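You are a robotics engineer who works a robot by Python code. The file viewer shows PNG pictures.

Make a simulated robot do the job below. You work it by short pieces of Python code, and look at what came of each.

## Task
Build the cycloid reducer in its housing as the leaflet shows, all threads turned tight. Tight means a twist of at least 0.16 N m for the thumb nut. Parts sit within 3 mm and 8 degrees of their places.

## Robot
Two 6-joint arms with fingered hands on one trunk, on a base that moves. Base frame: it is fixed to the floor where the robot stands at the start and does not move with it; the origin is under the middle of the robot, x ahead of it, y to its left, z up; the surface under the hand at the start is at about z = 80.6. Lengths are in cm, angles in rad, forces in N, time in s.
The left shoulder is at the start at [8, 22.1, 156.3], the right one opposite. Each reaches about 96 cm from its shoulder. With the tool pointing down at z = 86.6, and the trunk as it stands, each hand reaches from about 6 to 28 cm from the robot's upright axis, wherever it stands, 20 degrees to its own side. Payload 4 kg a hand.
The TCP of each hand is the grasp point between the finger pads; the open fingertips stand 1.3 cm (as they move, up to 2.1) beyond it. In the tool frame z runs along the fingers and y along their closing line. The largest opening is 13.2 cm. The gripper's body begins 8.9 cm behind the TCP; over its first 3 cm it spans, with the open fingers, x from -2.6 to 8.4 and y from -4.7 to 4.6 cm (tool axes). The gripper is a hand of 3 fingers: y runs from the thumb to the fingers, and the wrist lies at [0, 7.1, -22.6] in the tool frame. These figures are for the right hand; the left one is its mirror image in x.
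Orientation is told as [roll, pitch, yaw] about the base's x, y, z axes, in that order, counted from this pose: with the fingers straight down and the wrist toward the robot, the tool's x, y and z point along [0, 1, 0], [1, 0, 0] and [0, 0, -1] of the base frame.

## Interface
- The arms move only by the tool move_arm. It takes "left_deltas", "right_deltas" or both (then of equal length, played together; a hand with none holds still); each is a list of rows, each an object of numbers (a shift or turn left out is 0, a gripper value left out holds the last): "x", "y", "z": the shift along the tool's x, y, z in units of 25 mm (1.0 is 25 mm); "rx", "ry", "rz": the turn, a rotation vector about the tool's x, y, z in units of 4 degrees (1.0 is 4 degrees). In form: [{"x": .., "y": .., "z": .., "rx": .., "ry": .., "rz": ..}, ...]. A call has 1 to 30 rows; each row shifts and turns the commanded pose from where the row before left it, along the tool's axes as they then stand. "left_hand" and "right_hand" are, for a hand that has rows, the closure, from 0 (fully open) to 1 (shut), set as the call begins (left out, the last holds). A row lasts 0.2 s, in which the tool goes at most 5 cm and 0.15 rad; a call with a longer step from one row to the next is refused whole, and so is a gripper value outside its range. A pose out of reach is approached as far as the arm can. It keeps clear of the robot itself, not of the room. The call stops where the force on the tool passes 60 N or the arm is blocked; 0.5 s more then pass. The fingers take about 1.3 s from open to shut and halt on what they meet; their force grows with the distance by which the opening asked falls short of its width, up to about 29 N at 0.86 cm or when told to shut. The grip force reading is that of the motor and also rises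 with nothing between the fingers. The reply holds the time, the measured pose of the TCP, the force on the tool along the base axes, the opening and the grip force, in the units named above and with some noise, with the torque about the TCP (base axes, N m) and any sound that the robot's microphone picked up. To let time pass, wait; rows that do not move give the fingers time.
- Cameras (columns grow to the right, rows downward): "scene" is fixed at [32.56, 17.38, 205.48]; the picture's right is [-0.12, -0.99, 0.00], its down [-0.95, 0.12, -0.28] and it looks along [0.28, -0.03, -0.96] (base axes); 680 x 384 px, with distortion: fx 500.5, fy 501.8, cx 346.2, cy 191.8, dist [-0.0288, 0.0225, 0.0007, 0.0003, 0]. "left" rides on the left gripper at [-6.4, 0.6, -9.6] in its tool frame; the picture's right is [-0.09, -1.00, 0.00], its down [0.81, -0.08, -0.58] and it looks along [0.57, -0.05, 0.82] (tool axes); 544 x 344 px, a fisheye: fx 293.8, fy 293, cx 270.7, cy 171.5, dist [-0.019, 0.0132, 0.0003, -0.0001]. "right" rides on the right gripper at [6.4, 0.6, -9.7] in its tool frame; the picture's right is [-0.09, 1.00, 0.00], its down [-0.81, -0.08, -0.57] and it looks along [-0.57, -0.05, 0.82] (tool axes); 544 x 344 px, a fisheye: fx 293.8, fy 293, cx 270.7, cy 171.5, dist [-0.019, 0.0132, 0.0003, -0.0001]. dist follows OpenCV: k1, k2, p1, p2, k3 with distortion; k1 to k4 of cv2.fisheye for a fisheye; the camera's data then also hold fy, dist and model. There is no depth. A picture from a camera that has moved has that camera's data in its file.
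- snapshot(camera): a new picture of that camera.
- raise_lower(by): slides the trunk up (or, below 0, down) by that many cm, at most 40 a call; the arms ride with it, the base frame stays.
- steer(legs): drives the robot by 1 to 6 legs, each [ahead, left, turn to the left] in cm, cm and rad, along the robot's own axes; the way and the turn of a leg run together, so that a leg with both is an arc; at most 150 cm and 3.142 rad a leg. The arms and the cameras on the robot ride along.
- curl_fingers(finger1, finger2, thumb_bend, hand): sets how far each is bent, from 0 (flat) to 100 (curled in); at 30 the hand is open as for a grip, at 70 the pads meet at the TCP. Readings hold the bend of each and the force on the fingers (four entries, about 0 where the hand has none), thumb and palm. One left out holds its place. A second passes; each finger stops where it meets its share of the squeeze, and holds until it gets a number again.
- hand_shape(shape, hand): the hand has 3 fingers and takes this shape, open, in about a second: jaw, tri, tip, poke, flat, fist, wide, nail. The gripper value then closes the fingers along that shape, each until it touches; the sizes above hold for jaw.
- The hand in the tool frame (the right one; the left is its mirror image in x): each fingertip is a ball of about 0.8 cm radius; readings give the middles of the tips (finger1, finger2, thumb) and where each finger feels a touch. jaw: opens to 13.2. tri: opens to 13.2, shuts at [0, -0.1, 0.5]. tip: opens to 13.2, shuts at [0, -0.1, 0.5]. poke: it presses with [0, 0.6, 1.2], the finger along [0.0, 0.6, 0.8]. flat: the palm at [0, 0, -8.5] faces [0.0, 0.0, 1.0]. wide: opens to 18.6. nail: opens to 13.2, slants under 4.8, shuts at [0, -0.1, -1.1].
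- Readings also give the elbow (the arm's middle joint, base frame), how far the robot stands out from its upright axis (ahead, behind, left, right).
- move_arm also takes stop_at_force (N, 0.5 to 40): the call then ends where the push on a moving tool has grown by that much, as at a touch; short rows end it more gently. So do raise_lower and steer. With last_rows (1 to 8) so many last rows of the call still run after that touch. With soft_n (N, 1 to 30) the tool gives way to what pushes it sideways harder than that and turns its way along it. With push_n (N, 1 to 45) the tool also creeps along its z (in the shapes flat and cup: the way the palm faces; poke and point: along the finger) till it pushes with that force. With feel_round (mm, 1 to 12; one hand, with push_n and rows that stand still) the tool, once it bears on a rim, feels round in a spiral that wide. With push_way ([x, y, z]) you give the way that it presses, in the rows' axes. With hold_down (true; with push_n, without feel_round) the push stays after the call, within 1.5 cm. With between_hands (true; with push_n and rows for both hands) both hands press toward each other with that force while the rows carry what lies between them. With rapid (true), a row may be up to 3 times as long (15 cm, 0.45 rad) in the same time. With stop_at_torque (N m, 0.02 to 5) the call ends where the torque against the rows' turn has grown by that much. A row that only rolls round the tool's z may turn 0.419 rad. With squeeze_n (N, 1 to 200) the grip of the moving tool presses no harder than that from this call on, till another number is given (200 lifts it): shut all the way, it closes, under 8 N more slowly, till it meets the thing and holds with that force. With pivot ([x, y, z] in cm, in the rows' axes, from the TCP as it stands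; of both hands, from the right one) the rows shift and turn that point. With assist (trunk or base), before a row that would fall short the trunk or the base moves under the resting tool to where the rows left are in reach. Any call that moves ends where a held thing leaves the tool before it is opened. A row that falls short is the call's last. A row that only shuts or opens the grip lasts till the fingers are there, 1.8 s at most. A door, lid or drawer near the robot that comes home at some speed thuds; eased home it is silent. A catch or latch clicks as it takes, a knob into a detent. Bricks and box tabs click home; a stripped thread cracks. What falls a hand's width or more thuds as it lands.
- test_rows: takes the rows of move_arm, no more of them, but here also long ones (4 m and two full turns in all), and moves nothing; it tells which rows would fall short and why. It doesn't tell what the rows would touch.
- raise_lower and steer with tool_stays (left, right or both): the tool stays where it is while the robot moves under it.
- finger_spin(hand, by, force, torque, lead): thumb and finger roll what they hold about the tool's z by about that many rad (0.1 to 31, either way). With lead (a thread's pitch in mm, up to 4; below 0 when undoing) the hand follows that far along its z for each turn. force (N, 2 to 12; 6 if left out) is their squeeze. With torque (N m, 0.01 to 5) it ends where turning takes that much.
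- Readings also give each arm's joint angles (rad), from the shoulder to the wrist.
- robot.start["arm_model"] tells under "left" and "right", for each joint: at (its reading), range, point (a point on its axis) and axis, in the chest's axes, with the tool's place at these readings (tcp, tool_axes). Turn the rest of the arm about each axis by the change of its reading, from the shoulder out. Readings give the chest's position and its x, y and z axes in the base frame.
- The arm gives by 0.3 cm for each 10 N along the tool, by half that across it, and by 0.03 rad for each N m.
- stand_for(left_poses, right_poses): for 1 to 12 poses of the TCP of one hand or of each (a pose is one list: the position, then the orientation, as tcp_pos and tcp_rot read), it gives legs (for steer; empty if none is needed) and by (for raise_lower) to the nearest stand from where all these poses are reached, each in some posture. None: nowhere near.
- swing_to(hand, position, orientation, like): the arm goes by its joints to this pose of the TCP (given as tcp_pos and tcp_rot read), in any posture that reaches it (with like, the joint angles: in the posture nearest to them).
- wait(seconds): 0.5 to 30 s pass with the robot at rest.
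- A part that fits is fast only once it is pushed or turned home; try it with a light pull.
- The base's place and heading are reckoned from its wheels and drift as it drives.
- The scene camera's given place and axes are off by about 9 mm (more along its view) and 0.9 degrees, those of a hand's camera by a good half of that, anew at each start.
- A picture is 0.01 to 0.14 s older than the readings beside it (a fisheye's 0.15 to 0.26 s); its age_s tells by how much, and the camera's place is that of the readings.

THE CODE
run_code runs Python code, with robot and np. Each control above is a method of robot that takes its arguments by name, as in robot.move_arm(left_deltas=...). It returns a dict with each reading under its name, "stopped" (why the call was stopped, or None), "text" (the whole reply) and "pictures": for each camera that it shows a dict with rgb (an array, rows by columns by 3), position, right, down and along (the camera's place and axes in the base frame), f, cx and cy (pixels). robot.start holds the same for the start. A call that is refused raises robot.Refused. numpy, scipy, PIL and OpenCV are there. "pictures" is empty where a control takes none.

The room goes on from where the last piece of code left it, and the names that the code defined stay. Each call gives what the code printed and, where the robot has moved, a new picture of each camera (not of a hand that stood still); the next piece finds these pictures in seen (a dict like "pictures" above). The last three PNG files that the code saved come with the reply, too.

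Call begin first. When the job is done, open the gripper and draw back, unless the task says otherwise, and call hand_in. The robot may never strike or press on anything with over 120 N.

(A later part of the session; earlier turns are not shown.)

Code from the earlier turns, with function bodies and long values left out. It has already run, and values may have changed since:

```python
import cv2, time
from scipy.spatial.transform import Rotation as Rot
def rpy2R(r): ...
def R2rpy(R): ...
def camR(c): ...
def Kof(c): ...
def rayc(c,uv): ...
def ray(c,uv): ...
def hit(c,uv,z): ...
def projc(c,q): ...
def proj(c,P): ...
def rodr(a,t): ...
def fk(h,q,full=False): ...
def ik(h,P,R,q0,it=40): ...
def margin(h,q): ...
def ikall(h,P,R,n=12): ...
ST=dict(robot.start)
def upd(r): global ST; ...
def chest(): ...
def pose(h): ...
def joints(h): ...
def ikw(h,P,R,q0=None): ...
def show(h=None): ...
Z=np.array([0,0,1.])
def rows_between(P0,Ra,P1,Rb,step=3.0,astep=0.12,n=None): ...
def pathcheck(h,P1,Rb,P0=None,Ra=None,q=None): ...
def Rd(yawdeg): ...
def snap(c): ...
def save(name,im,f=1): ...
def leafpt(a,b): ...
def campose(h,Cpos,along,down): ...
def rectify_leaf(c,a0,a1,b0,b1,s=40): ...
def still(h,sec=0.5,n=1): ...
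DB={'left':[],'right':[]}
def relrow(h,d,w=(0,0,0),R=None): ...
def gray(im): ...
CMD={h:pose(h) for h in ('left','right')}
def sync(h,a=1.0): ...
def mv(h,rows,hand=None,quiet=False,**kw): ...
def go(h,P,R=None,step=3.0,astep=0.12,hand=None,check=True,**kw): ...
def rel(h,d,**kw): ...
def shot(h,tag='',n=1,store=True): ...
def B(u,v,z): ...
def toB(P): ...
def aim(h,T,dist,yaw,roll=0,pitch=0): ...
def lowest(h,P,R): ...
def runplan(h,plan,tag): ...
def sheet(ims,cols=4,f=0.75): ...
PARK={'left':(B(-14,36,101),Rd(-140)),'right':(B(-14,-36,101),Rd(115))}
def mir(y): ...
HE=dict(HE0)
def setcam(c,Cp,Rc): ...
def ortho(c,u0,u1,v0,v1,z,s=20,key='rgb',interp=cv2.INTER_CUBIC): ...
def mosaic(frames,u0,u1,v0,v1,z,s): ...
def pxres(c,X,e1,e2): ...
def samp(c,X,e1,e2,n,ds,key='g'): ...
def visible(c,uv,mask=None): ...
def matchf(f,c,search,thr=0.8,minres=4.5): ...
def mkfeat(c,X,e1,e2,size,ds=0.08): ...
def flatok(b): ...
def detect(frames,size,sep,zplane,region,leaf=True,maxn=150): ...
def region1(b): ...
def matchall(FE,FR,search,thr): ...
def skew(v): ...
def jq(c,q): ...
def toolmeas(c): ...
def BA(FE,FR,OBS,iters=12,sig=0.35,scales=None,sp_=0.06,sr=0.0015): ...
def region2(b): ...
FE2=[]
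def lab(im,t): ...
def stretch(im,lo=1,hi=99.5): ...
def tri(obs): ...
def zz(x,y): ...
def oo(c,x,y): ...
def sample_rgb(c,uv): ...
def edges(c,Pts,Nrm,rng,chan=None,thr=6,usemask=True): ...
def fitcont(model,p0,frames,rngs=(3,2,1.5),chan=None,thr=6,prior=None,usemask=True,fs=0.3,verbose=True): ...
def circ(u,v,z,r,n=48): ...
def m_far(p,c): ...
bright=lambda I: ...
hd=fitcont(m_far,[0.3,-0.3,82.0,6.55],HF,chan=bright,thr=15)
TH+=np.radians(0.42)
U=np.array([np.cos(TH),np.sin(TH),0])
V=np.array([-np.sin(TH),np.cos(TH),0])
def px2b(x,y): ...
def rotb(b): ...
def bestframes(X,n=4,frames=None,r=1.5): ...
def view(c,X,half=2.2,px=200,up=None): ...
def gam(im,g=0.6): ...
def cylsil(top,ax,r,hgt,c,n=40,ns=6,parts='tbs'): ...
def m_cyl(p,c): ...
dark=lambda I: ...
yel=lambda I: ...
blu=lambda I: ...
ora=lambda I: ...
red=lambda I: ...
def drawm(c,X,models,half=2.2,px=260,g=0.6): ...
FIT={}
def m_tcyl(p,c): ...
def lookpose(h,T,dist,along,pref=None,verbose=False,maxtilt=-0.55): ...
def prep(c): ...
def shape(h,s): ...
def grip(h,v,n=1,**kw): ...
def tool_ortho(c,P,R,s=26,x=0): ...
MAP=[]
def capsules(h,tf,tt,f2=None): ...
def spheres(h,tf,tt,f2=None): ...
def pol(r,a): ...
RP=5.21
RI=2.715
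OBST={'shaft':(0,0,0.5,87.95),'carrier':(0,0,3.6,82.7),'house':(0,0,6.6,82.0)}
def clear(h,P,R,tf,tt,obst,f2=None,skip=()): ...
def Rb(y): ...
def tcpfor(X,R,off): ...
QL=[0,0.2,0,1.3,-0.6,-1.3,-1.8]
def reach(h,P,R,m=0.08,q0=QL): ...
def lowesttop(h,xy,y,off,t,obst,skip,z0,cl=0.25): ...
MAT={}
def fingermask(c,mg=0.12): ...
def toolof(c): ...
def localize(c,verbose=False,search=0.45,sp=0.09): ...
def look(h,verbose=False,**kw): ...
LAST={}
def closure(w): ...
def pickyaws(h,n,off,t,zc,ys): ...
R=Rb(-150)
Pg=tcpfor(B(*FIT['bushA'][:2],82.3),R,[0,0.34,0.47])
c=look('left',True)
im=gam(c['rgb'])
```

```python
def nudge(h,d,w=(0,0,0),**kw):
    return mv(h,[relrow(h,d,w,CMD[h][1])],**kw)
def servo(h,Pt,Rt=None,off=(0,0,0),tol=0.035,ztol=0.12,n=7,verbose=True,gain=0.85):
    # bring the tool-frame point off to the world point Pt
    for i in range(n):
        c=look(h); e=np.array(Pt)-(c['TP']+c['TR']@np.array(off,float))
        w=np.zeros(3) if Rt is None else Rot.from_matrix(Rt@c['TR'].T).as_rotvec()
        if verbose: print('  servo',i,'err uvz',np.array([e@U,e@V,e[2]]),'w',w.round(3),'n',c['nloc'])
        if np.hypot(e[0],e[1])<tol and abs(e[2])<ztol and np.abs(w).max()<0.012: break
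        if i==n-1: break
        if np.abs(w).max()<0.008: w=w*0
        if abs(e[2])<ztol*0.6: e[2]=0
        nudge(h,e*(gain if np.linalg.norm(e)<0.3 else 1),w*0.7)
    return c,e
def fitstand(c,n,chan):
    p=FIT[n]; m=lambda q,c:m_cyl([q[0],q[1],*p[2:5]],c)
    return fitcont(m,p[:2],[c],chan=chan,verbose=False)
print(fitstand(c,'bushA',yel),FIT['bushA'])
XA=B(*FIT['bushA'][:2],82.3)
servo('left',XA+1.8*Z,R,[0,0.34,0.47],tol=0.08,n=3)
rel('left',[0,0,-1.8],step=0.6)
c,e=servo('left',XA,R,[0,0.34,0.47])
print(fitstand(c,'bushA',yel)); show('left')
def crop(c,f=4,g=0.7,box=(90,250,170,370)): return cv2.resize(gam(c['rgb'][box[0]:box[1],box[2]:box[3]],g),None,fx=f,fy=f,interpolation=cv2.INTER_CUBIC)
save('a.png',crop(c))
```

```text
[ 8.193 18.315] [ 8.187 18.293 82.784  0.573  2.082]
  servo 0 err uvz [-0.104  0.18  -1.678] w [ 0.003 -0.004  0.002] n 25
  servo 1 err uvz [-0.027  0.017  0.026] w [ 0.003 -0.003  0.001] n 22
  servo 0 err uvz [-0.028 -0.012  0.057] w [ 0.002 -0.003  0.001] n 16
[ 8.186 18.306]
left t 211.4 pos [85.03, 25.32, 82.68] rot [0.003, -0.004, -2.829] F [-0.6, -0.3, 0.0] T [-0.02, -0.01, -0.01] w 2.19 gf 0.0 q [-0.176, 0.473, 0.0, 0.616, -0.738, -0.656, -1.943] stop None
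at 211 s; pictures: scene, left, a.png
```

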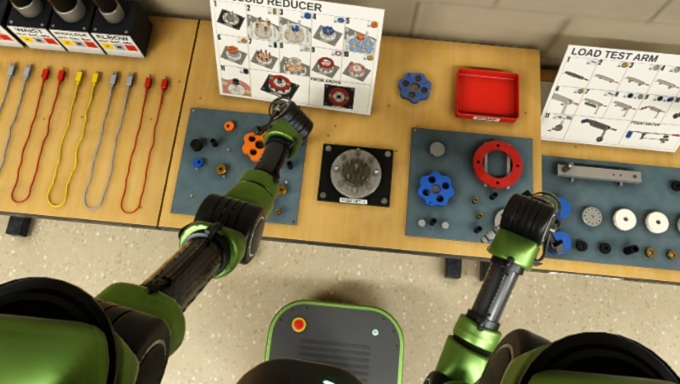

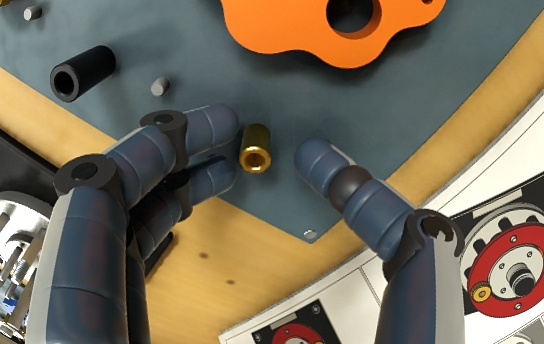

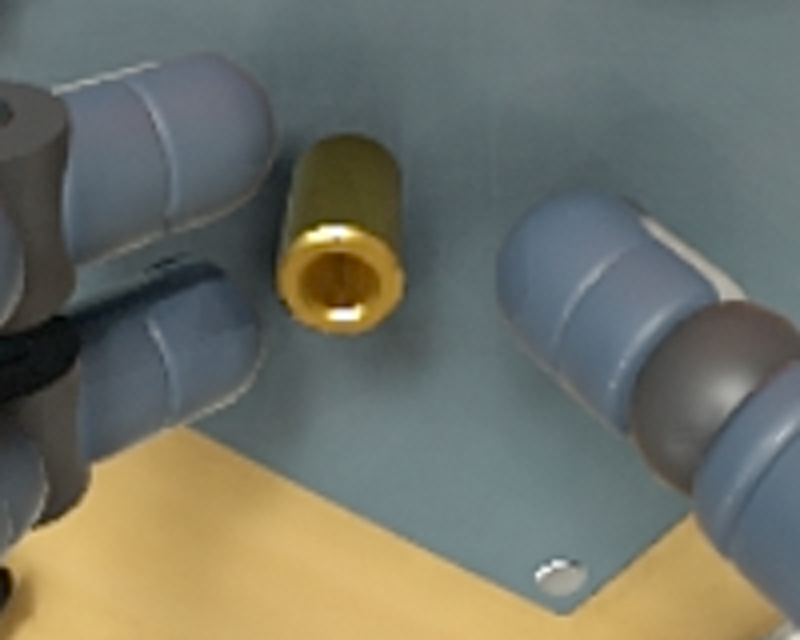

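```python
def fstate(h):
    print('  w',ST[h+'_gripper_width'],'gf',ST[h+'_grip_force'],'ff',ST[h+'_finger forces'],'tips',ST[h+'_fingertips'],'F',ST.get(h+'_mean force',ST[h+'_ft_force']))
ims=[]
for w in (1.3,0.8,0.3):
    grip('left',closure(w),n=2,squeeze_n=6); c=look('left'); fstate('left'); ims.append(crop(c,3))
print(ST['text'])
save('a.png',np.hstack(ims))
```

```text
w 1.16 gf 0.1 ff [0.1, 0.1, 0.0, 0.0, 0.0, 0.0] tips [[-1.23, 1.4, 0.5], [1.23, 1.36, 0.52], [0.01, -1.48, 0.32]] F [0.3, -0.17, 0.07]
  w 0.86 gf 4.3 ff [0.9, 0.9, 0.1, 0.0, 1.4, 0.0] tips [[-1.2, 0.94, 0.34], [1.18, 0.96, 0.4], [0.04, -1.02, 0.36]] F [-0.2, -0.26, 0.65]
  w 0.74 gf 6.0 ff [1.9, 1.6, 0.0, 0.1, 2.4, 0.0] tips [[-1.23, 0.89, 0.36], [1.19, 0.91, 0.37], [-0.01, -0.87, 0.18]] F [-0.19, 0.03, 0.01]
t: 216.1
left_tcp_pos: [85.02, 25.32, 82.69]
left_tcp_rot: [0.003, -0.004, -2.829]
left_ft_force: [0.2, 0.0, 0.5]
left_mean force: [-0.19, 0.03, 0.01]
left_wrist_torque: [-0.01, -0.03, -0.04]
left_gripper_width: 0.74
left_grip_force: 6.0
left_shape: jaw
left_bend: [70.0, 70.0, 68.0]
left_finger forces: [1.9, 1.6, 0.0, 0.1, 2.4, 0.0]
left_fingertips: [[-1.23, 0.89, 0.36], [1.19, 0.91, 0.37], [-0.01, -0.87, 0.18]]
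left_touch: [[-0.6, 0.65, 0.38], [0.49, 0.69, 0.39], [0.04, -0.17, 0.32]]
left_joint angles: [-0.176, 0.473, 0.0, 0.616, -0.738, -0.656, -1.943]
left_elbow: [51.79, 34.29, 124.68]
right_tcp_pos: [50.86, -22.72, 100.86]
right_tcp_rot: [0.002, -0.002, 2.008]
right_ft_force: [0.5, 0.3, 0.2]
right_mean force: [0.35, -0.04, 0.37]
right_wrist_torque: [0.0, -0.01, 0.04]
right_gripper_width: 13.2
right_grip_force: 0.1
right_shape: jaw
right_bend: [30.0, 30.0, 30.0]
right_finger forces: [0.0, 0.1, 0.0, 0.1, 0.0, 0.0]
right_fingertips: [[1.2, 7.33, 0.47], [-1.23, 7.36, 0.48], [-0.04, -7.49, 0.43]]
right_joint angles: [0.34, -0.25, 0.0, 2.061, -0.382, -1.223, -2.539]
right_elbow: [18.48, 1.42, 118.76]
trunk travel left (down, up): [-81.6, 2.4]
robot x, y, heading: [20.1, 21.79, -0.215]
stands out: [68.0, 29.0, 30.3, 44.7]
chest position: [20.53, 21.91, 156.31]
chest axes: [[0.9776, -0.2103, -0.002], [0.2103, 0.9776, 0.0004], [0.0019, -0.0008, 1.0]]
at 216 s; pictures: scene, left, a.png
```

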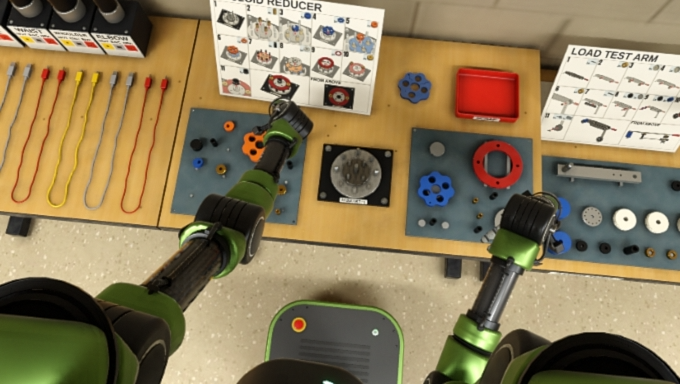

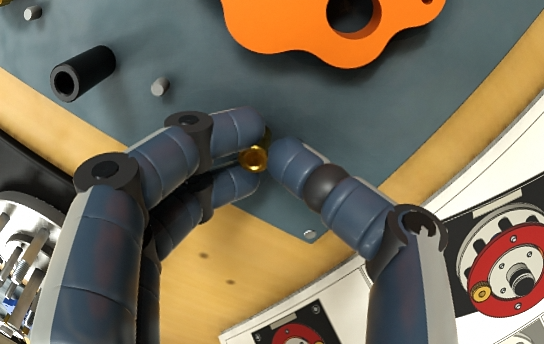

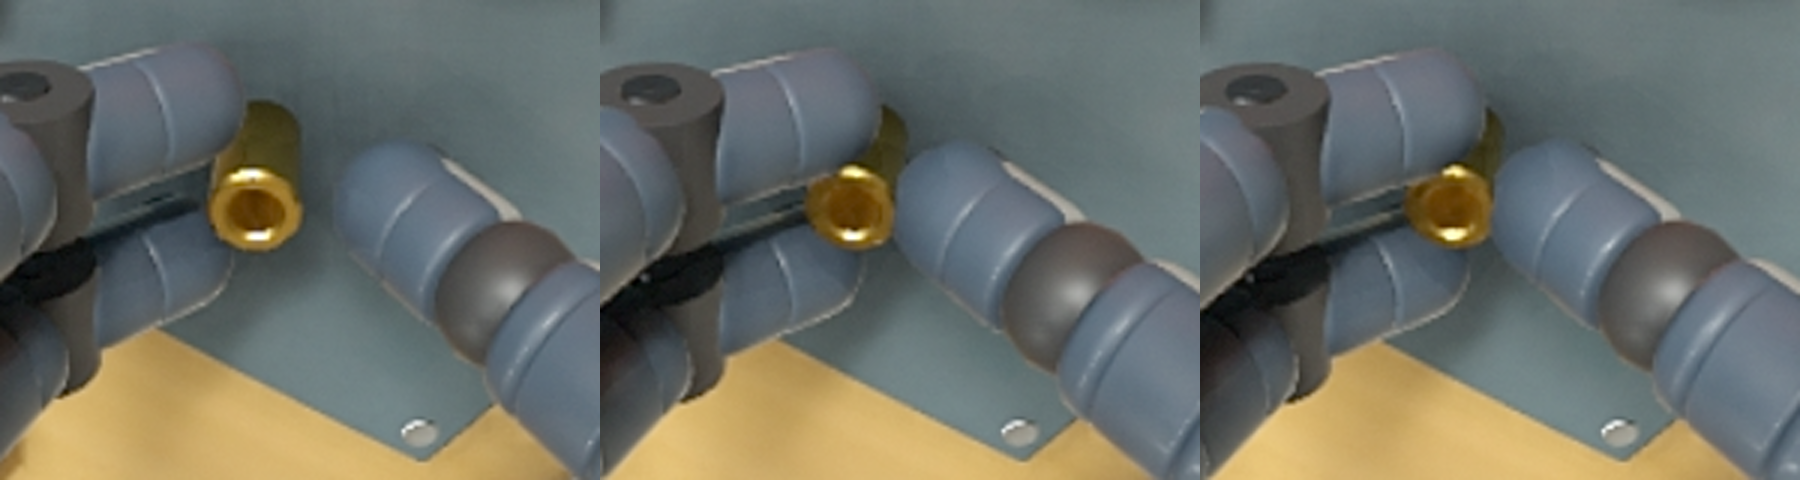

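```python
cg=LAST['left']
rel('left',[0,0,2.4],step=0.6); fstate('left')
rel('left',[0,0,6],step=2)
R=Rb(-145); X135=B(*pol(RI,135),85.65)
go('left',tcpfor(X135+Z*(2.2+3.2),R,[0,0.34,-0.05]),R,step=2.5)
cl=look('left',True); fstate('left')
for el,az in ((20,90),(20,70),(25,110)):
    al=np.cos(np.radians(el))*(np.cos(np.radians(az))*U+np.sin(np.radians(az))*V)-np.sin(np.radians(el))*Z
    print(el,az,end=' '); p=lookpose('right',B(-1,1,88.5),26,al,verbose=True,maxtilt=-0.3)
save('a.png',np.hstack([crop(cg),crop(cl)]))
```

```text
w 0.74 gf 6.1 ff [2.0, 1.5, 0.0, 0.0, 2.2, 0.0] tips [[-1.23, 0.89, 0.36], [1.19, 0.91, 0.37], [-0.01, -0.87, 0.18]] F [-0.6, -1.1, -0.4]
  loc n 28 d [ 0.025 -0.039 -0.025] w(mrad) [ 0.3 -0.6 -1.7] sd [0.019 0.02  0.017] med px 0.07
  w 0.74 gf 6.1 ff [2.0, 1.6, 0.0, 0.1, 2.2, 0.0] tips [[-1.23, 0.89, 0.36], [1.19, 0.91, 0.37], [-0.01, -0.87, 0.18]] F [0.22, -0.01, -0.38]
20 90 300 [ -1.246 -11.626  92.663] [-0.596 -0.437  2.826] [ 0.079  0.219  0.     1.229  0.483 -1.132 -2.925]
20 70 300 [ -5.55  -10.78   92.663] [-0.596 -0.437  2.477] [ 0.056 -0.029  0.     1.531  0.324 -1.033 -2.515]
25 110
at 221 s; pictures: scene, left, a.png
```

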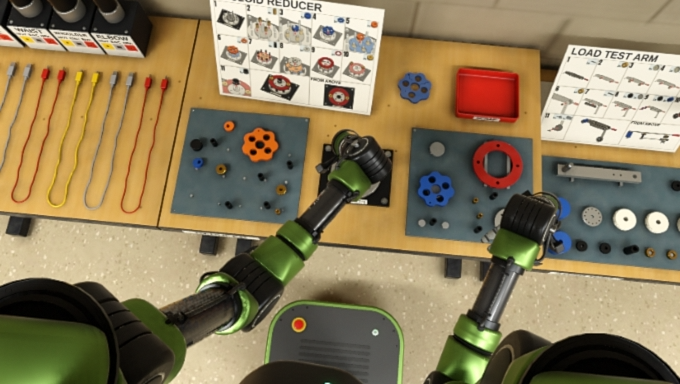

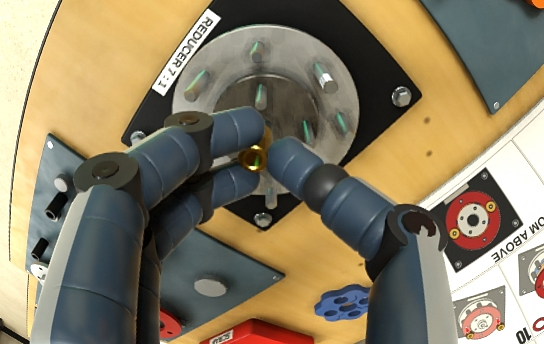

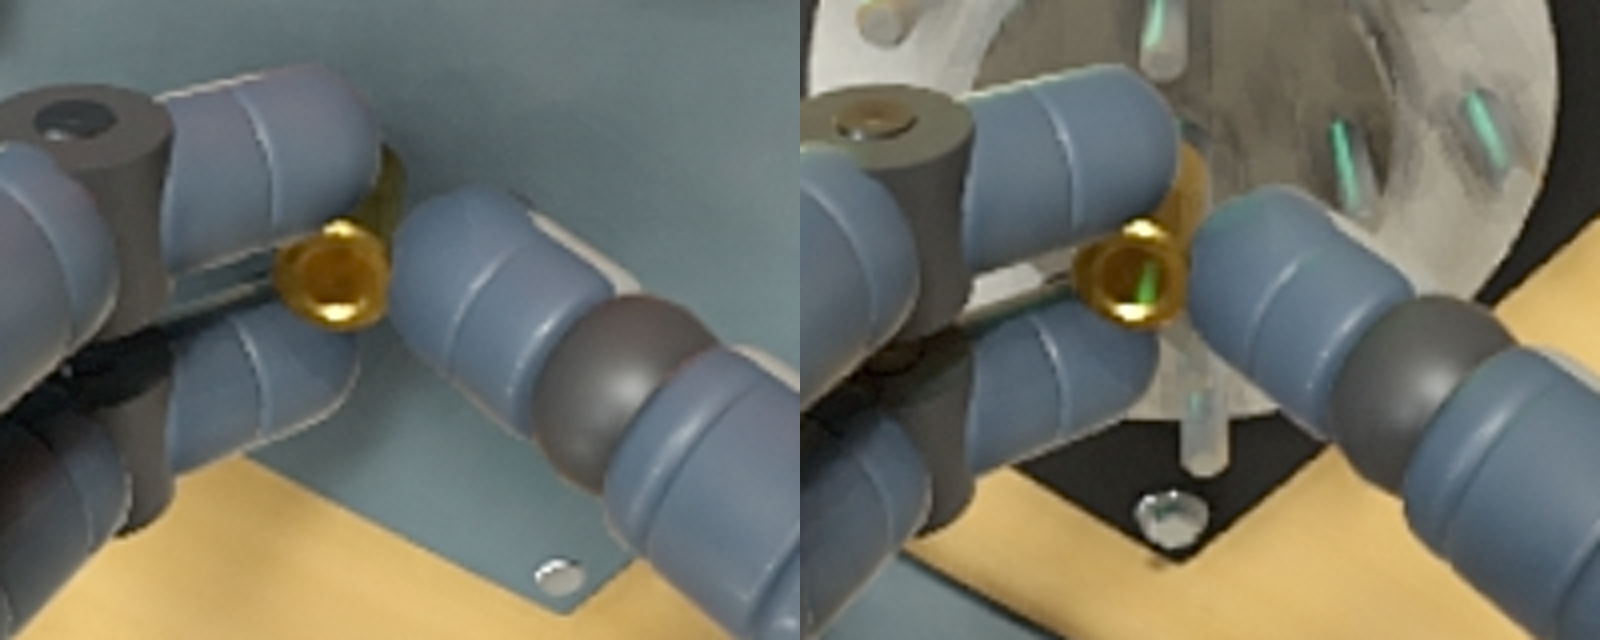

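```python
def dirv(el,az): return np.cos(np.radians(el))*(np.cos(np.radians(az))*U+np.sin(np.radians(az))*V)-np.sin(np.radians(el))*Z
pa=lookpose('right',B(-1,1,88.5),27,dirv(18,85),verbose=True,maxtilt=-0.3)
print(robot.test_rows(right_deltas=rows_between(*CMD['right'],*pa))['text'])
go('right',*pa)
cr=look('right',True); cl=look('left',True)
Xb=cl['TP']+cl['TR']@np.array([0,0.34,1.05])
save('a.png',np.hstack([gam(view(cr,Xb,3,700)[0]),gam(view(cl,Xb,3,700)[0])]))
```

```text
300 [ -2.441 -12.641  92.529] [-0.635 -0.44   2.755] [ 0.122  0.158  0.     1.293  0.505 -1.117 -2.884]
every row is in reach
right fingertips at the last pose, as now bent (base frame): [[60.9, -0.7, 94.6], [62.2, 0.8, 95.9], [74.1, -5.1, 89.0]]
  loc n 3 d [-0.117 -0.059 -0.053] w(mrad) [0.6 0.1 0.4] sd [0.035 0.036 0.034] med px 0.07
  loc n 24 d [-0.032 -0.03  -0.037] w(mrad) [-0.1 -0.8 -1.7] sd [0.019 0.021 0.018] med px 0.06
at 225 s; pictures: scene, right, a.png
```

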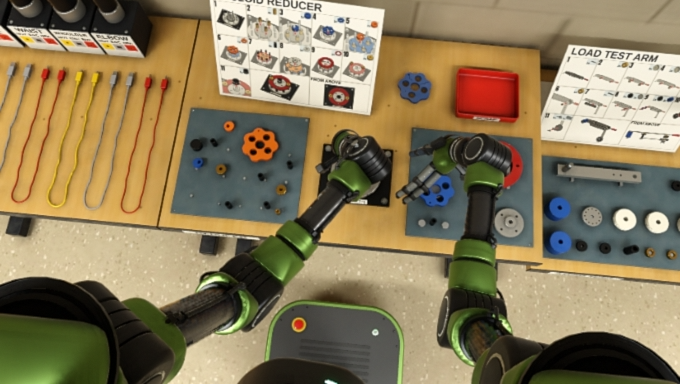

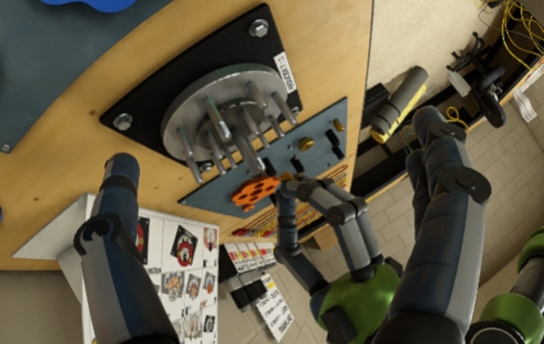

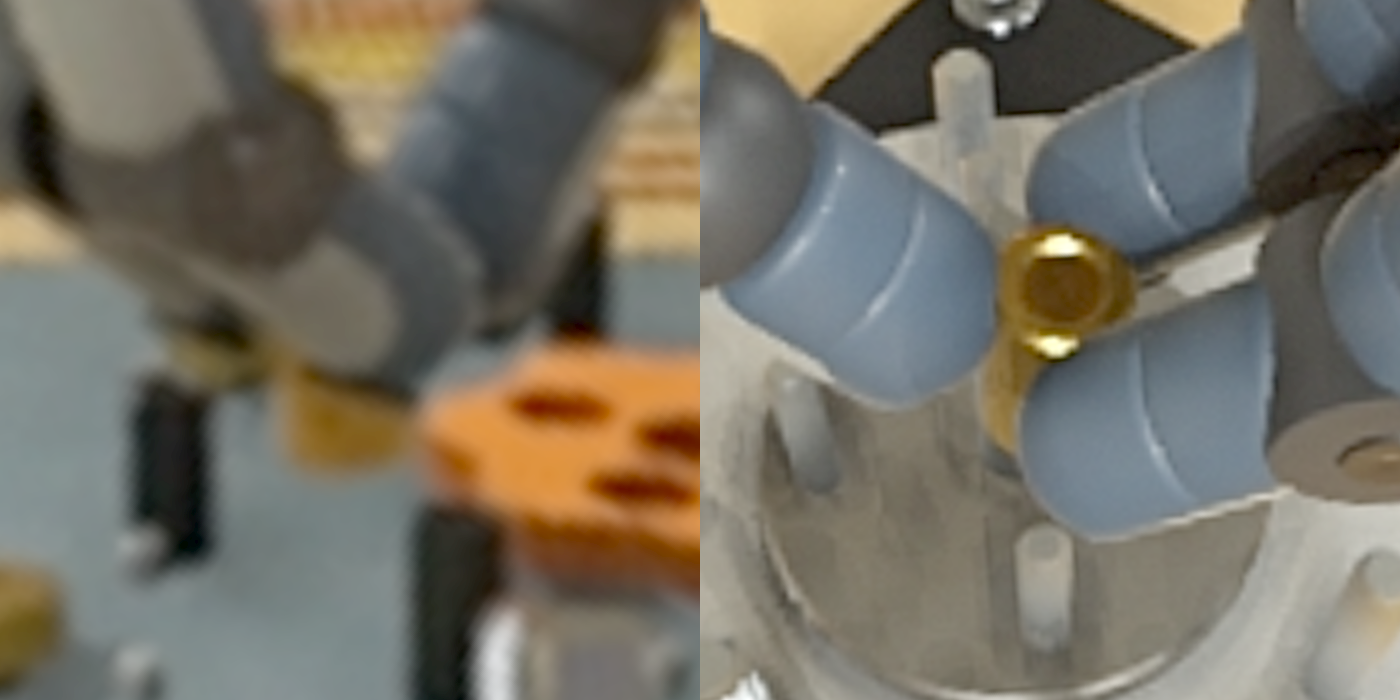

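```python
def unocc(c,Pw,holder,mg=0.03):
    t=holder['tips']; S,r=spheres(holder['h'],t[0,1],-t[2,1],t[1,1]); 
    S=S+np.where(S[:,1:2]>0,[0,0,(t[0,2]+t[1,2])/2-0.5],[0,0,t[2,2]-0.43]); S=holder['TP']+S@holder['TR'].T
    d=Pw-c['position']; Ld=np.linalg.norm(d,axis=1); d=d/Ld[:,None]; s=S-c['position']
    al=d@s.T; dist2=(s**2).sum(1)[None]-al**2
    return ~((dist2<(r[None]+mg)**2)&(al<Ld[:,None])).any(1)
def heldmodel(r,hgt,parts='Tbs',n=40):
    def m(p,c):
        hc=c.get('holder',c); top=hc['TP']+hc['TR']@p[:3]; ax=hc['TR']@np.array([p[3],p[4],-1.0])
        P,N,T,sel=cylsil(top,ax,r,hgt,c,n=n,ns=10,parts=parts)
        face=((P[:n]-c['position'])*N[:n]).sum(1); sel[:n]&=face>-0.25*np.linalg.norm((top-c['position'])[:2])
        return P,N,T,sel&unocc(c,P,hc)
    return m
mb=heldmodel(0.578,2.1)
cr['holder']=cl
def pri(p): return np.array([(p[0]-0.4*p[3])/0.15,p[3]/0.3,p[4]/0.5])
for fr in ([cg],[cl],[cg,cl],[cg,cl,cr]):
    pb=fitcont(mb,[0,0.36,-0.03,0,0.05],fr,rngs=(2.5,1.5,1.5),chan=yel,prior=pri,usemask=False,thr=8)
    print('   bottom in tool',pb[:3]-2.15*np.array([pb[3],pb[4],-1]),'tilt deg',np.degrees(pb[3:]))
save('a.png',np.hstack([drawm(c,c.get('holder',c)['TP']+c.get('holder',c)['TR']@np.array([0,0.34,1.05]),[mb(pb,c)],1.8,520) for c in (cg,cl,cr)]))
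```

```text
fit [-0.026  0.445  0.042 -0.039  0.064] n 34 med 0.17
   bottom in tool [0.057 0.306 2.192] tilt deg [-2.23   3.691]
fit [ 0.007  0.456  0.074 -0.015  0.075] n 39 med 0.19
   bottom in tool [0.039 0.294 2.224] tilt deg [-0.86   4.312]
fit [ 0.148  0.466  0.283 -0.021  0.09 ] n 73 med 0.24
   bottom in tool [0.194 0.273 2.433] tilt deg [-1.222  5.142]
fit [-0.151  0.432 -0.125 -0.069  0.061] n 99 med 0.21
   bottom in tool [-0.002  0.301  2.025] tilt deg [-3.956  3.486]
at 225 s; pictures: a.png
```

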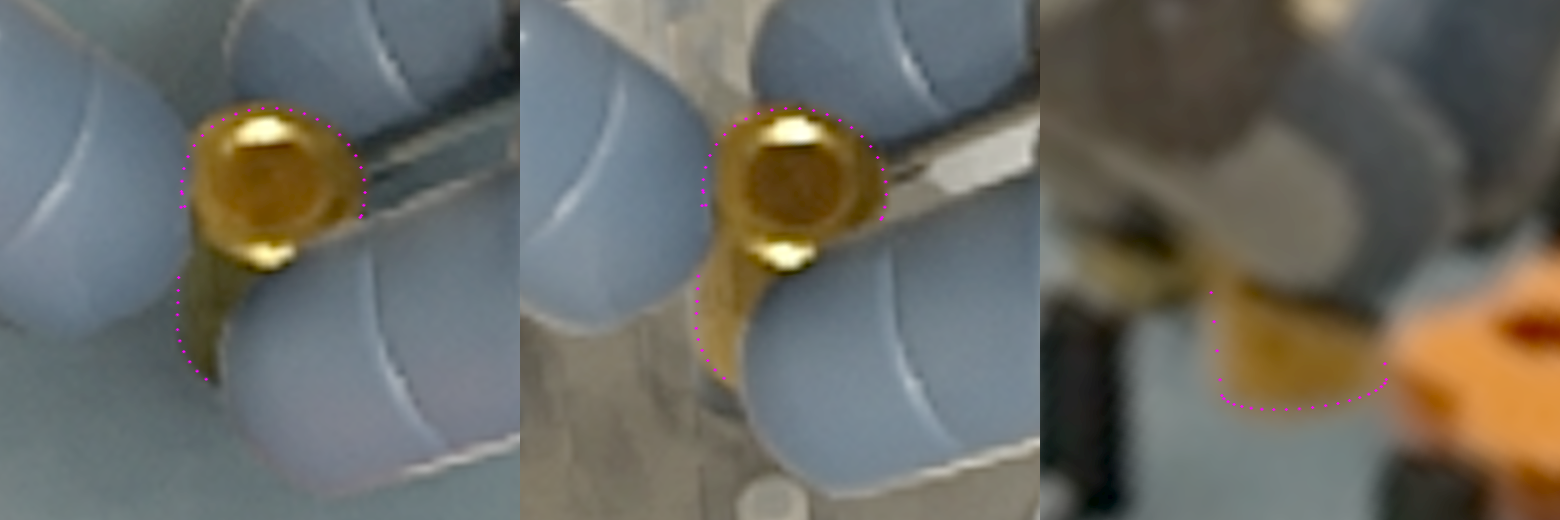

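```python
def pri2(z0,sx=0.04,sz=0.04):
    return lambda p: np.array([(p[0]-0.4*p[3])/sx,(p[2]-z0)/sz,p[3]/0.05,p[4]/0.3])*0.3
pb=fitcont(mb,[0,0.42,-0.03,0,0.06],[cg,cl,cr],rngs=(1.5,1.5),chan=yel,prior=pri2(-0.03),usemask=False,thr=8)
def plumb(R,ax):
    a=R@ax/np.linalg.norm(ax); w=np.cross(a,Z); s=np.linalg.norm(w)
    return R if s<1e-9 else Rot.from_rotvec(w/s*np.arcsin(s)).as_matrix()@R
axb=np.array([pb[3]*0.5,pb[4],-1]); bot=pb[:3]-2.15*np.array([pb[3],pb[4],-1]); print(bot)
Rt=plumb(Rb(-145),axb)
for dz in (0,-0.5,-1,-1.5,-2): print(dz,clear('left',tcpfor(X135+Z*dz,Rt,bot),Rt,1.45,1.45,OBST,skip=('i135','carrier')))
go('left',tcpfor(X135+Z*1.2,Rt,bot),Rt,step=1)
c,e=servo('left',X135+Z*0.5,Rt,bot)
cr=look('right',True); cr['holder']=c
def marks(c,X,pts,half=2,px=600,col=(0,255,0)):
    im,to=view(c,X,half,px); im=gam(im)
    for x,y in to(pts): cv2.circle(im,(int(round(x*16)),int(round(y*16))),20,col,-1,cv2.LINE_AA,4)
    return im
def pinpts(xy,zt,r=0.28): return np.vstack([circ(*xy,zt,r,12)[0],[B(*xy,z) for z in np.arange(zt-2,zt,0.25)]])
PP=np.vstack([pinpts(pol(RI,135),85.65),mb(pb,cr)[0][mb(pb,cr)[3]]])
save('a.png',np.hstack([marks(cr,X135+Z*0.5,PP),marks(c,X135+Z*1.2,pinpts(pol(RI,135),85.65))]))
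```

```text
fit [-0.14   0.431 -0.115 -0.063  0.061] n 98 med 0.24
[-0.004  0.299  2.035]
0 (0.77, 'shaft')
-0.5 (0.77, 'shaft')
-1 (0.77, 'shaft')
-1.5 (0.69, 'p135')
-2 (0.38, 'p135')
  servo 0 err uvz [ 0.029  0.06  -0.741] w [-0.001  0.001  0.001] n 26
  servo 1 err uvz [ 0.035  0.026 -0.029] w [0.001 0.    0.001] n 24
  servo 2 err uvz [ 0.038  0.022 -0.032] w [ 0.001 -0.     0.001] n 23
  servo 3 err uvz [-0.042 -0.024  0.054] w [ 0.001 -0.     0.001] n 24
  servo 4 err uvz [-0.046 -0.015  0.045] w [ 0.001 -0.     0.001] n 24
  servo 5 err uvz [ 0.059 -0.017  0.031] w [0.    0.    0.001] n 25
  servo 6 err uvz [-0.032  0.031  0.12 ] w [ 0.001 -0.     0.001] n 24
  loc n 3 d [-0.11  -0.059 -0.071] w(mrad) [ 0.4 -0.1  0.7] sd [0.035 0.036 0.035] med px 0.08
at 233 s; pictures: scene, left, a.png
```

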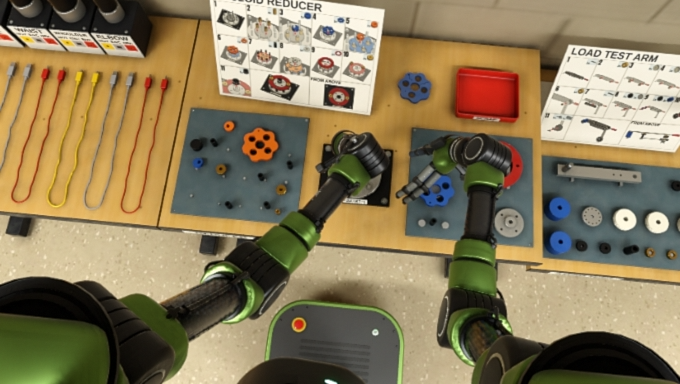

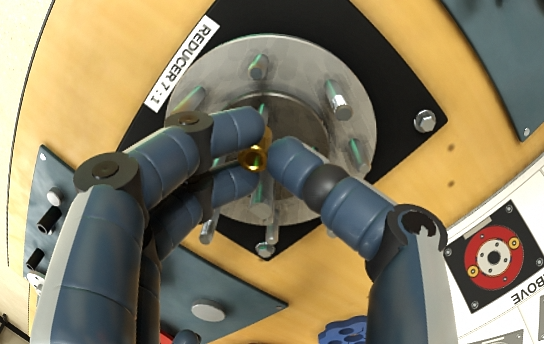

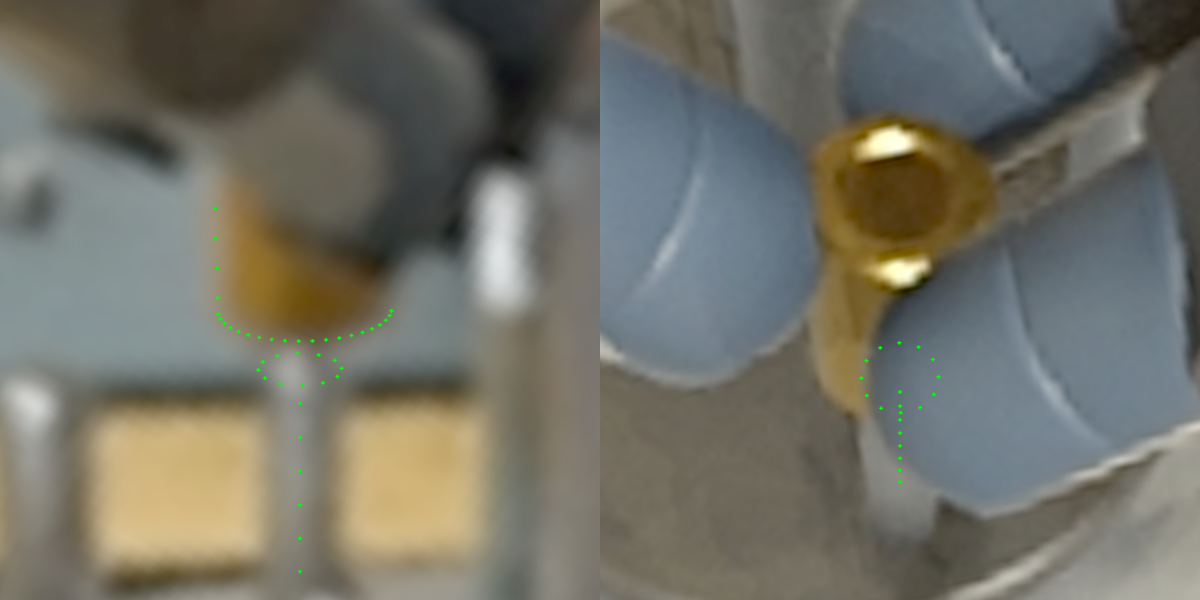

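```python
def report(h,tgt,off):
    c=look(h); e=np.array(tgt)-(c['TP']+c['TR']@np.array(off)); print('  err uvz',np.array([e@U,e@V,e[2]]),'F',ST[h+'_mean force'],'ff',ST[h+'_finger forces'],'w',ST[h+'_gripper_width']); return c,e
ims=[]
for k in range(3):
    r=rel('left',[0,0,-0.45],step=0.08,stop_at_force=3)
    c,e=report('left',X135,bot); cr=look('right'); ims.append(np.vstack([crop(c,3),marks(cr,X135+Z*0.5,PP[:12])]))
    if r['stopped']: break
save('a.png',np.hstack(ims))
```

```text
err uvz [-0.019  0.04  -0.016] F [0.08, -0.29, -0.45] ff [2.0, 1.6, 0.0, 0.0, 2.2, 0.0] w 0.74
  err uvz [0.015 0.03  0.419] F [-0.1, 0.17, -0.2] ff [2.1, 1.6, 0.0, 0.1, 2.2, 0.0] w 0.74
  err uvz [0.017 0.039 0.758] F [0.03, -0.27, -0.33] ff [2.0, 1.6, 0.0, 0.1, 2.3, 0.0] w 0.74
at 241 s; pictures: scene, left, a.png
```

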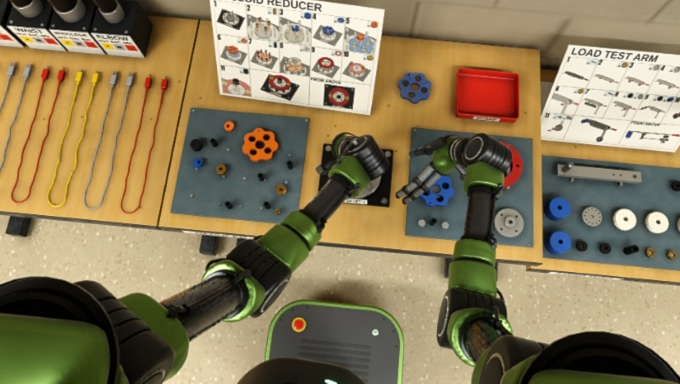

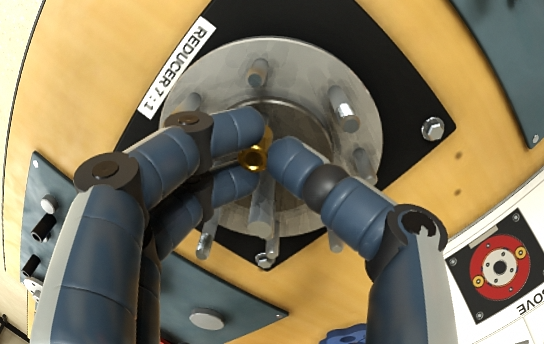

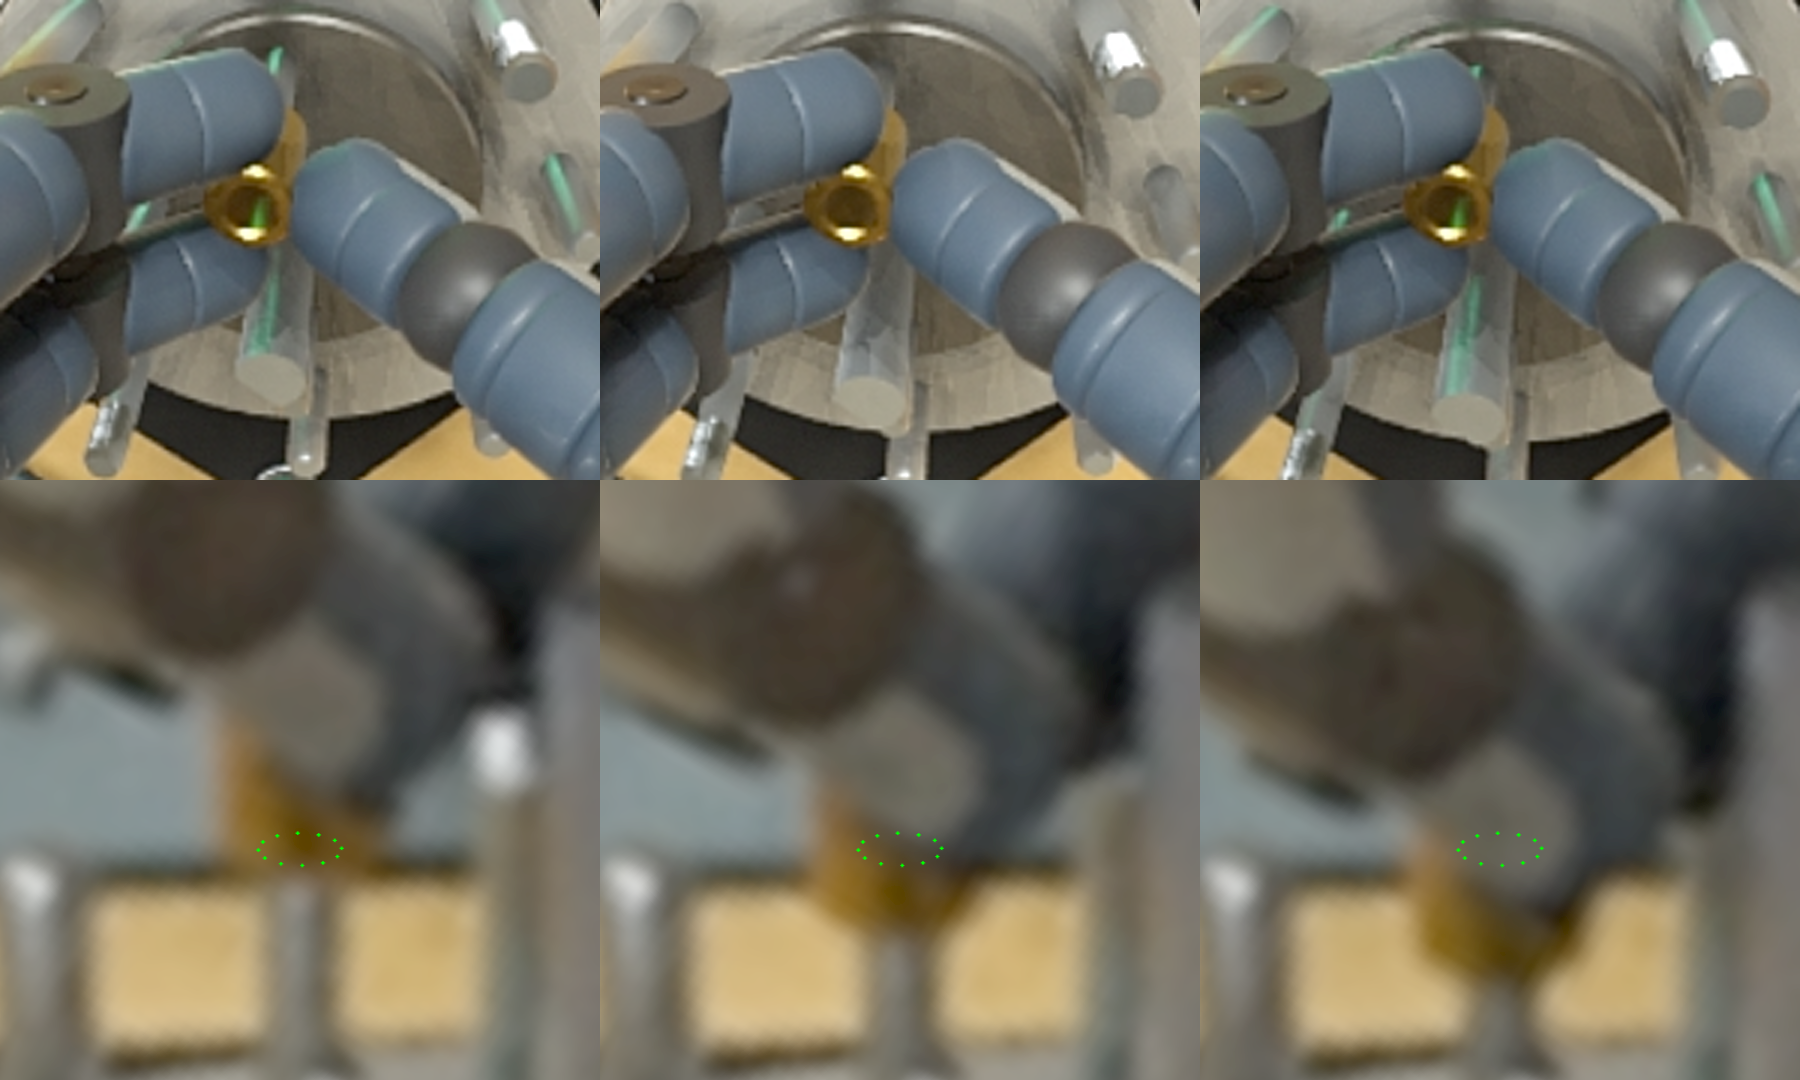

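```python
r=rel('left',[0,0,-1.25],step=0.12,stop_at_force=3)
c,e=report('left',X135,bot)
grip('left',closure(1.35),n=2); print([l for l in ST['text'].split('\n') if 'sound' in l or 'hear' in l])
c=look('left'); fstate('left'); im1=crop(c,3)
rel('left',[0,0,5],step=0.6)
c2=look('left',True); cr=look('right')
p=fitcont(m_cyl,[*pol(RI,135),84.85,0.578,2.05],[c,c2,cr],chan=yel,prior=lambda p:np.array([(p[3]-0.578)*30,(p[4]-2.05)*10]))
save('a.png',np.hstack([drawm(k,B(*pol(RI,135),84),[m_cyl(p,k)],2.5,500) for k in (c,c2,cr)]))
```

```text
err uvz [ 0.007 -0.048  2.088] F [-0.17, -0.15, 0.12] ff [2.1, 1.9, 0.0, 0.1, 2.3, 0.0] w 0.73
[]
  w 1.36 gf 0.0 ff [0.0, 0.0, 0.1, 0.0, 0.0, 0.0] tips [[-1.25, 1.53, 0.47], [1.25, 1.44, 0.56], [-0.03, -1.53, 0.39]] F [0.16, -0.17, -0.13]
  loc n 25 d [-0.035  0.023  0.014] w(mrad) [ 1.  -1.3  2.1] sd [0.019 0.02  0.017] med px 0.07
fit [-1.945  1.928 85.245  0.554  2.358] n 96 med 0.49
at 249 s; pictures: scene, left, a.png
```

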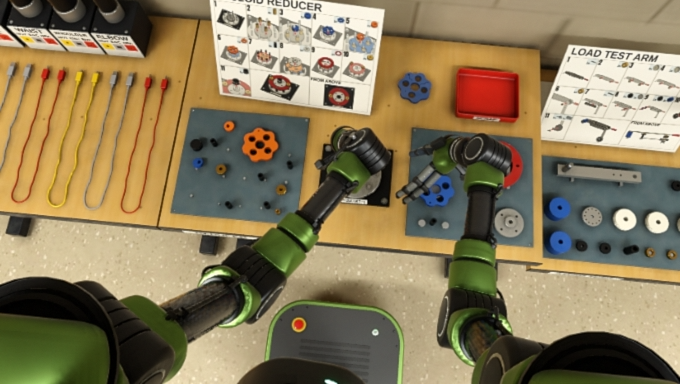

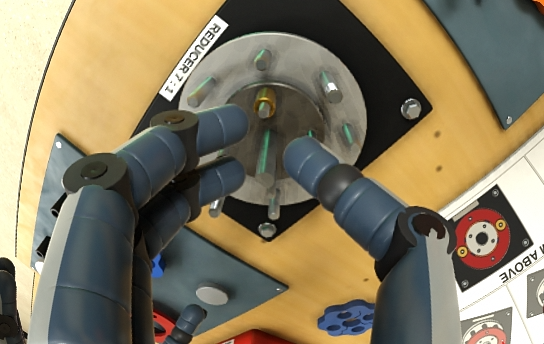

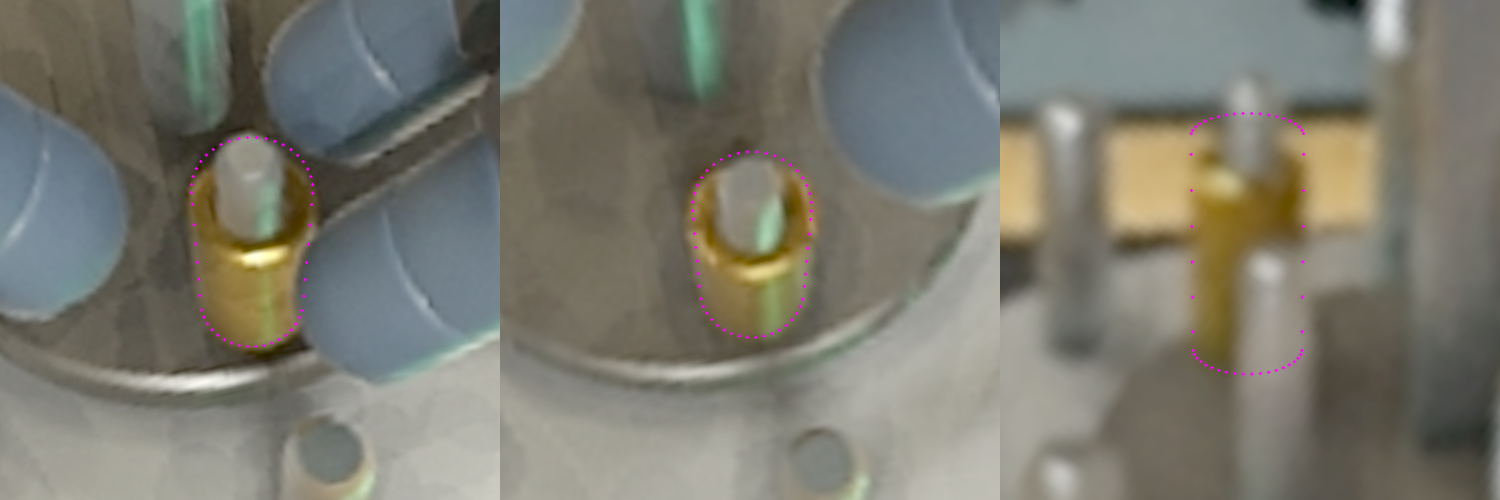

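```python
del MAT['bushA']; OBST['b135']=(*pol(RI,135),0.6,84.9)
SAFE=91.5
def travel(h,P,R,zsafe=SAFE,hand=None,step=3.5):
    P0,R0_=CMD[h]
    if P0[2]<zsafe-0.3: go(h,np.r_[P0[:2],zsafe],R0_,step=2)
    go(h,np.r_[P[:2],max(zsafe,P[2])],R,step=step,hand=hand)
    if P[2]<zsafe: go(h,P,R,step=2)
def sounds(): 
    s=[l for l in ST['text'].split('\n') if any(k in l.lower() for k in ('sound','hear','click','thud','crack'))]
    if s: print('  SOUND',s)
HELD={}
def pick_tube(h,n,yaw,off,wopen,wsteps,chan,depth=0.5,sq=6):
    p=FIT[n]; R=Rb(yaw); X=B(p[0],p[1],p[2]-depth); o=np.array([0,off,0.47])
    print('  clearance',clear(h,tcpfor(X,R,o),R,wopen/2+0.8,wopen/2+0.8,MAT,skip=(n,'mat')))
    travel(h,tcpfor(X+Z*3.5,R,o),R,hand=closure(wopen))
    c=look(h); q=fitstand(c,n,chan); print('  part at',q,'was',p[:2],'n',c['nloc'])
    assert np.linalg.norm(q-p[:2])<0.15
    servo(h,X+Z*1.8,R,o,tol=0.1,ztol=0.3,n=3,verbose=False)
    rel(h,[0,0,-1.8],step=0.6)
    c,e=servo(h,X,R,o,tol=0.045,verbose=False); q=fitstand(c,n,chan); print('  part at',q,'err',e,'n',c['nloc'])
    X=B(q[0],q[1],X[2])
    if np.linalg.norm((X-c['TP']-c['TR']@o)[:2])>0.06: c,e=servo(h,X,R,o,tol=0.045,verbose=False); print('  again',e)
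    top=c['TR'].T@(B(q[0],q[1],p[2])-c['TP'])
    for w in wsteps: grip(h,closure(w),n=2,squeeze_n=sq)
    cg=look(h); fstate(h)
    rel(h,[0,0,2.4],step=0.6); c1=look(h); fstate(h)
    m=heldmodel(p[3],p[4])
    ph=fitcont(m,[0,top[1]+0.05,top[2],0,0.04],[cg,c1],rngs=(2.5,1.5,1.5),chan=chan,prior=pri2(top[2],0.02,0.02),usemask=False,thr=6)
    hg=p[4]+0.06; bot=ph[:3]-hg*np.array([ph[3],ph[4],-1]); print('  top before',top,'bottom',bot,'tilt',np.degrees(ph[3:]))
    HELD[h]=dict(n=n,p=ph,bot=bot,m=m,top0=top,chan=chan,hg=hg,frames=[cg,c1]); MAT.pop(n,None)
    return [drawm(k,k['TP']+k['TR']@np.array([0,off,1.05]),[m(ph,k)],2.0,400) for k in (cg,c1)]
def over_pin(h,xy,zt,yaw,other=None):
    Hd=HELD[h]; ph=Hd['p']; bot=Hd['bot']; Rt=plumb(Rb(yaw),np.array([ph[3]*0.5,ph[4],-1])); X=B(*xy,zt)
    travel(h,tcpfor(X+Z*1.5,Rt,bot),Rt,zsafe=92,step=2.5)
    c,e=servo(h,X+Z*0.5,Rt,bot,tol=0.05,ztol=0.15,verbose=False); print('  over pin err',e,'n',c['nloc'])
    Hd['Rt']=Rt; Hd['X']=X
    out=[drawm(c,X+Z*1.2,[Hd['m'](ph,c)],2.0,400)]
    if other:
        cr=look(other); cr['holder']=c; M=Hd['m'](ph,cr)
        out.append(marks(cr,X+Z*0.5,np.vstack([pinpts(xy,zt),M[0][M[3]]]),2,400))
    return out
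ims=pick_tube('left','bushB',-168,0.36,2.3,(1.3,0.8,0.3),yel)
ims+=over_pin('left',pol(RI,315),85.65,-128,'right')
for dz in (-1,-1.3,-1.5,-2): print(dz,clear('left',tcpfor(HELD['left']['X']+Z*dz,HELD['left']['Rt'],HELD['left']['bot']),HELD['left']['Rt'],1.45,1.45,OBST,skip=('i315','carrier')))
show('left')
save('a.png',np.hstack(ims))
```

```text
clearance (0.97, 'rol4')
  part at [-12.298  19.067] was [-12.305  19.066] n 27
  part at [-12.28   19.073] err [0.013 0.006 0.024] n 13
  w 0.3 gf 0.0 ff [0.5, 0.5, 0.0, 0.1, 0.7, 0.0] tips [[-1.27, 1.02, 0.54], [1.08, 0.95, 0.46], [-0.06, -1.11, 0.43]] F [0.14, 0.08, -0.24]
  w 0.31 gf 0.1 ff [0.8, 0.9, 0.0, 0.1, 1.2, 0.0] tips [[-1.21, 0.94, 0.41], [1.21, 0.95, 0.4], [0.02, -1.08, 0.36]] F [-0.01, -0.3, -0.23]
fit [-0.077  0.315 -0.047  0.002 -0.   ] n 89 med 0.31
  top before [-0.007  0.321 -0.054] bottom [-0.081  0.316  2.053] tilt [ 0.108 -0.026]
  over pin err [-0.034 -0.021 -0.025] n 19
-1 (0.73, 'p270')
-1.3 (0.51, 'p270')
-1.5 (0.38, 'p270')
-2 (0.17, 'p270')
left t 280.3 pos [74.62, 6.94, 88.25] rot [-0.005, 0.002, -2.44] F [-0.2, 0.7, 0.6] T [-0.01, 0.02, -0.02] w 0.25 gf 0.7 q [-0.616, 0.548, 0.0, 0.672, -0.737, -1.279, -1.374] stop None
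at 280 s; pictures: scene, left, a.png
```

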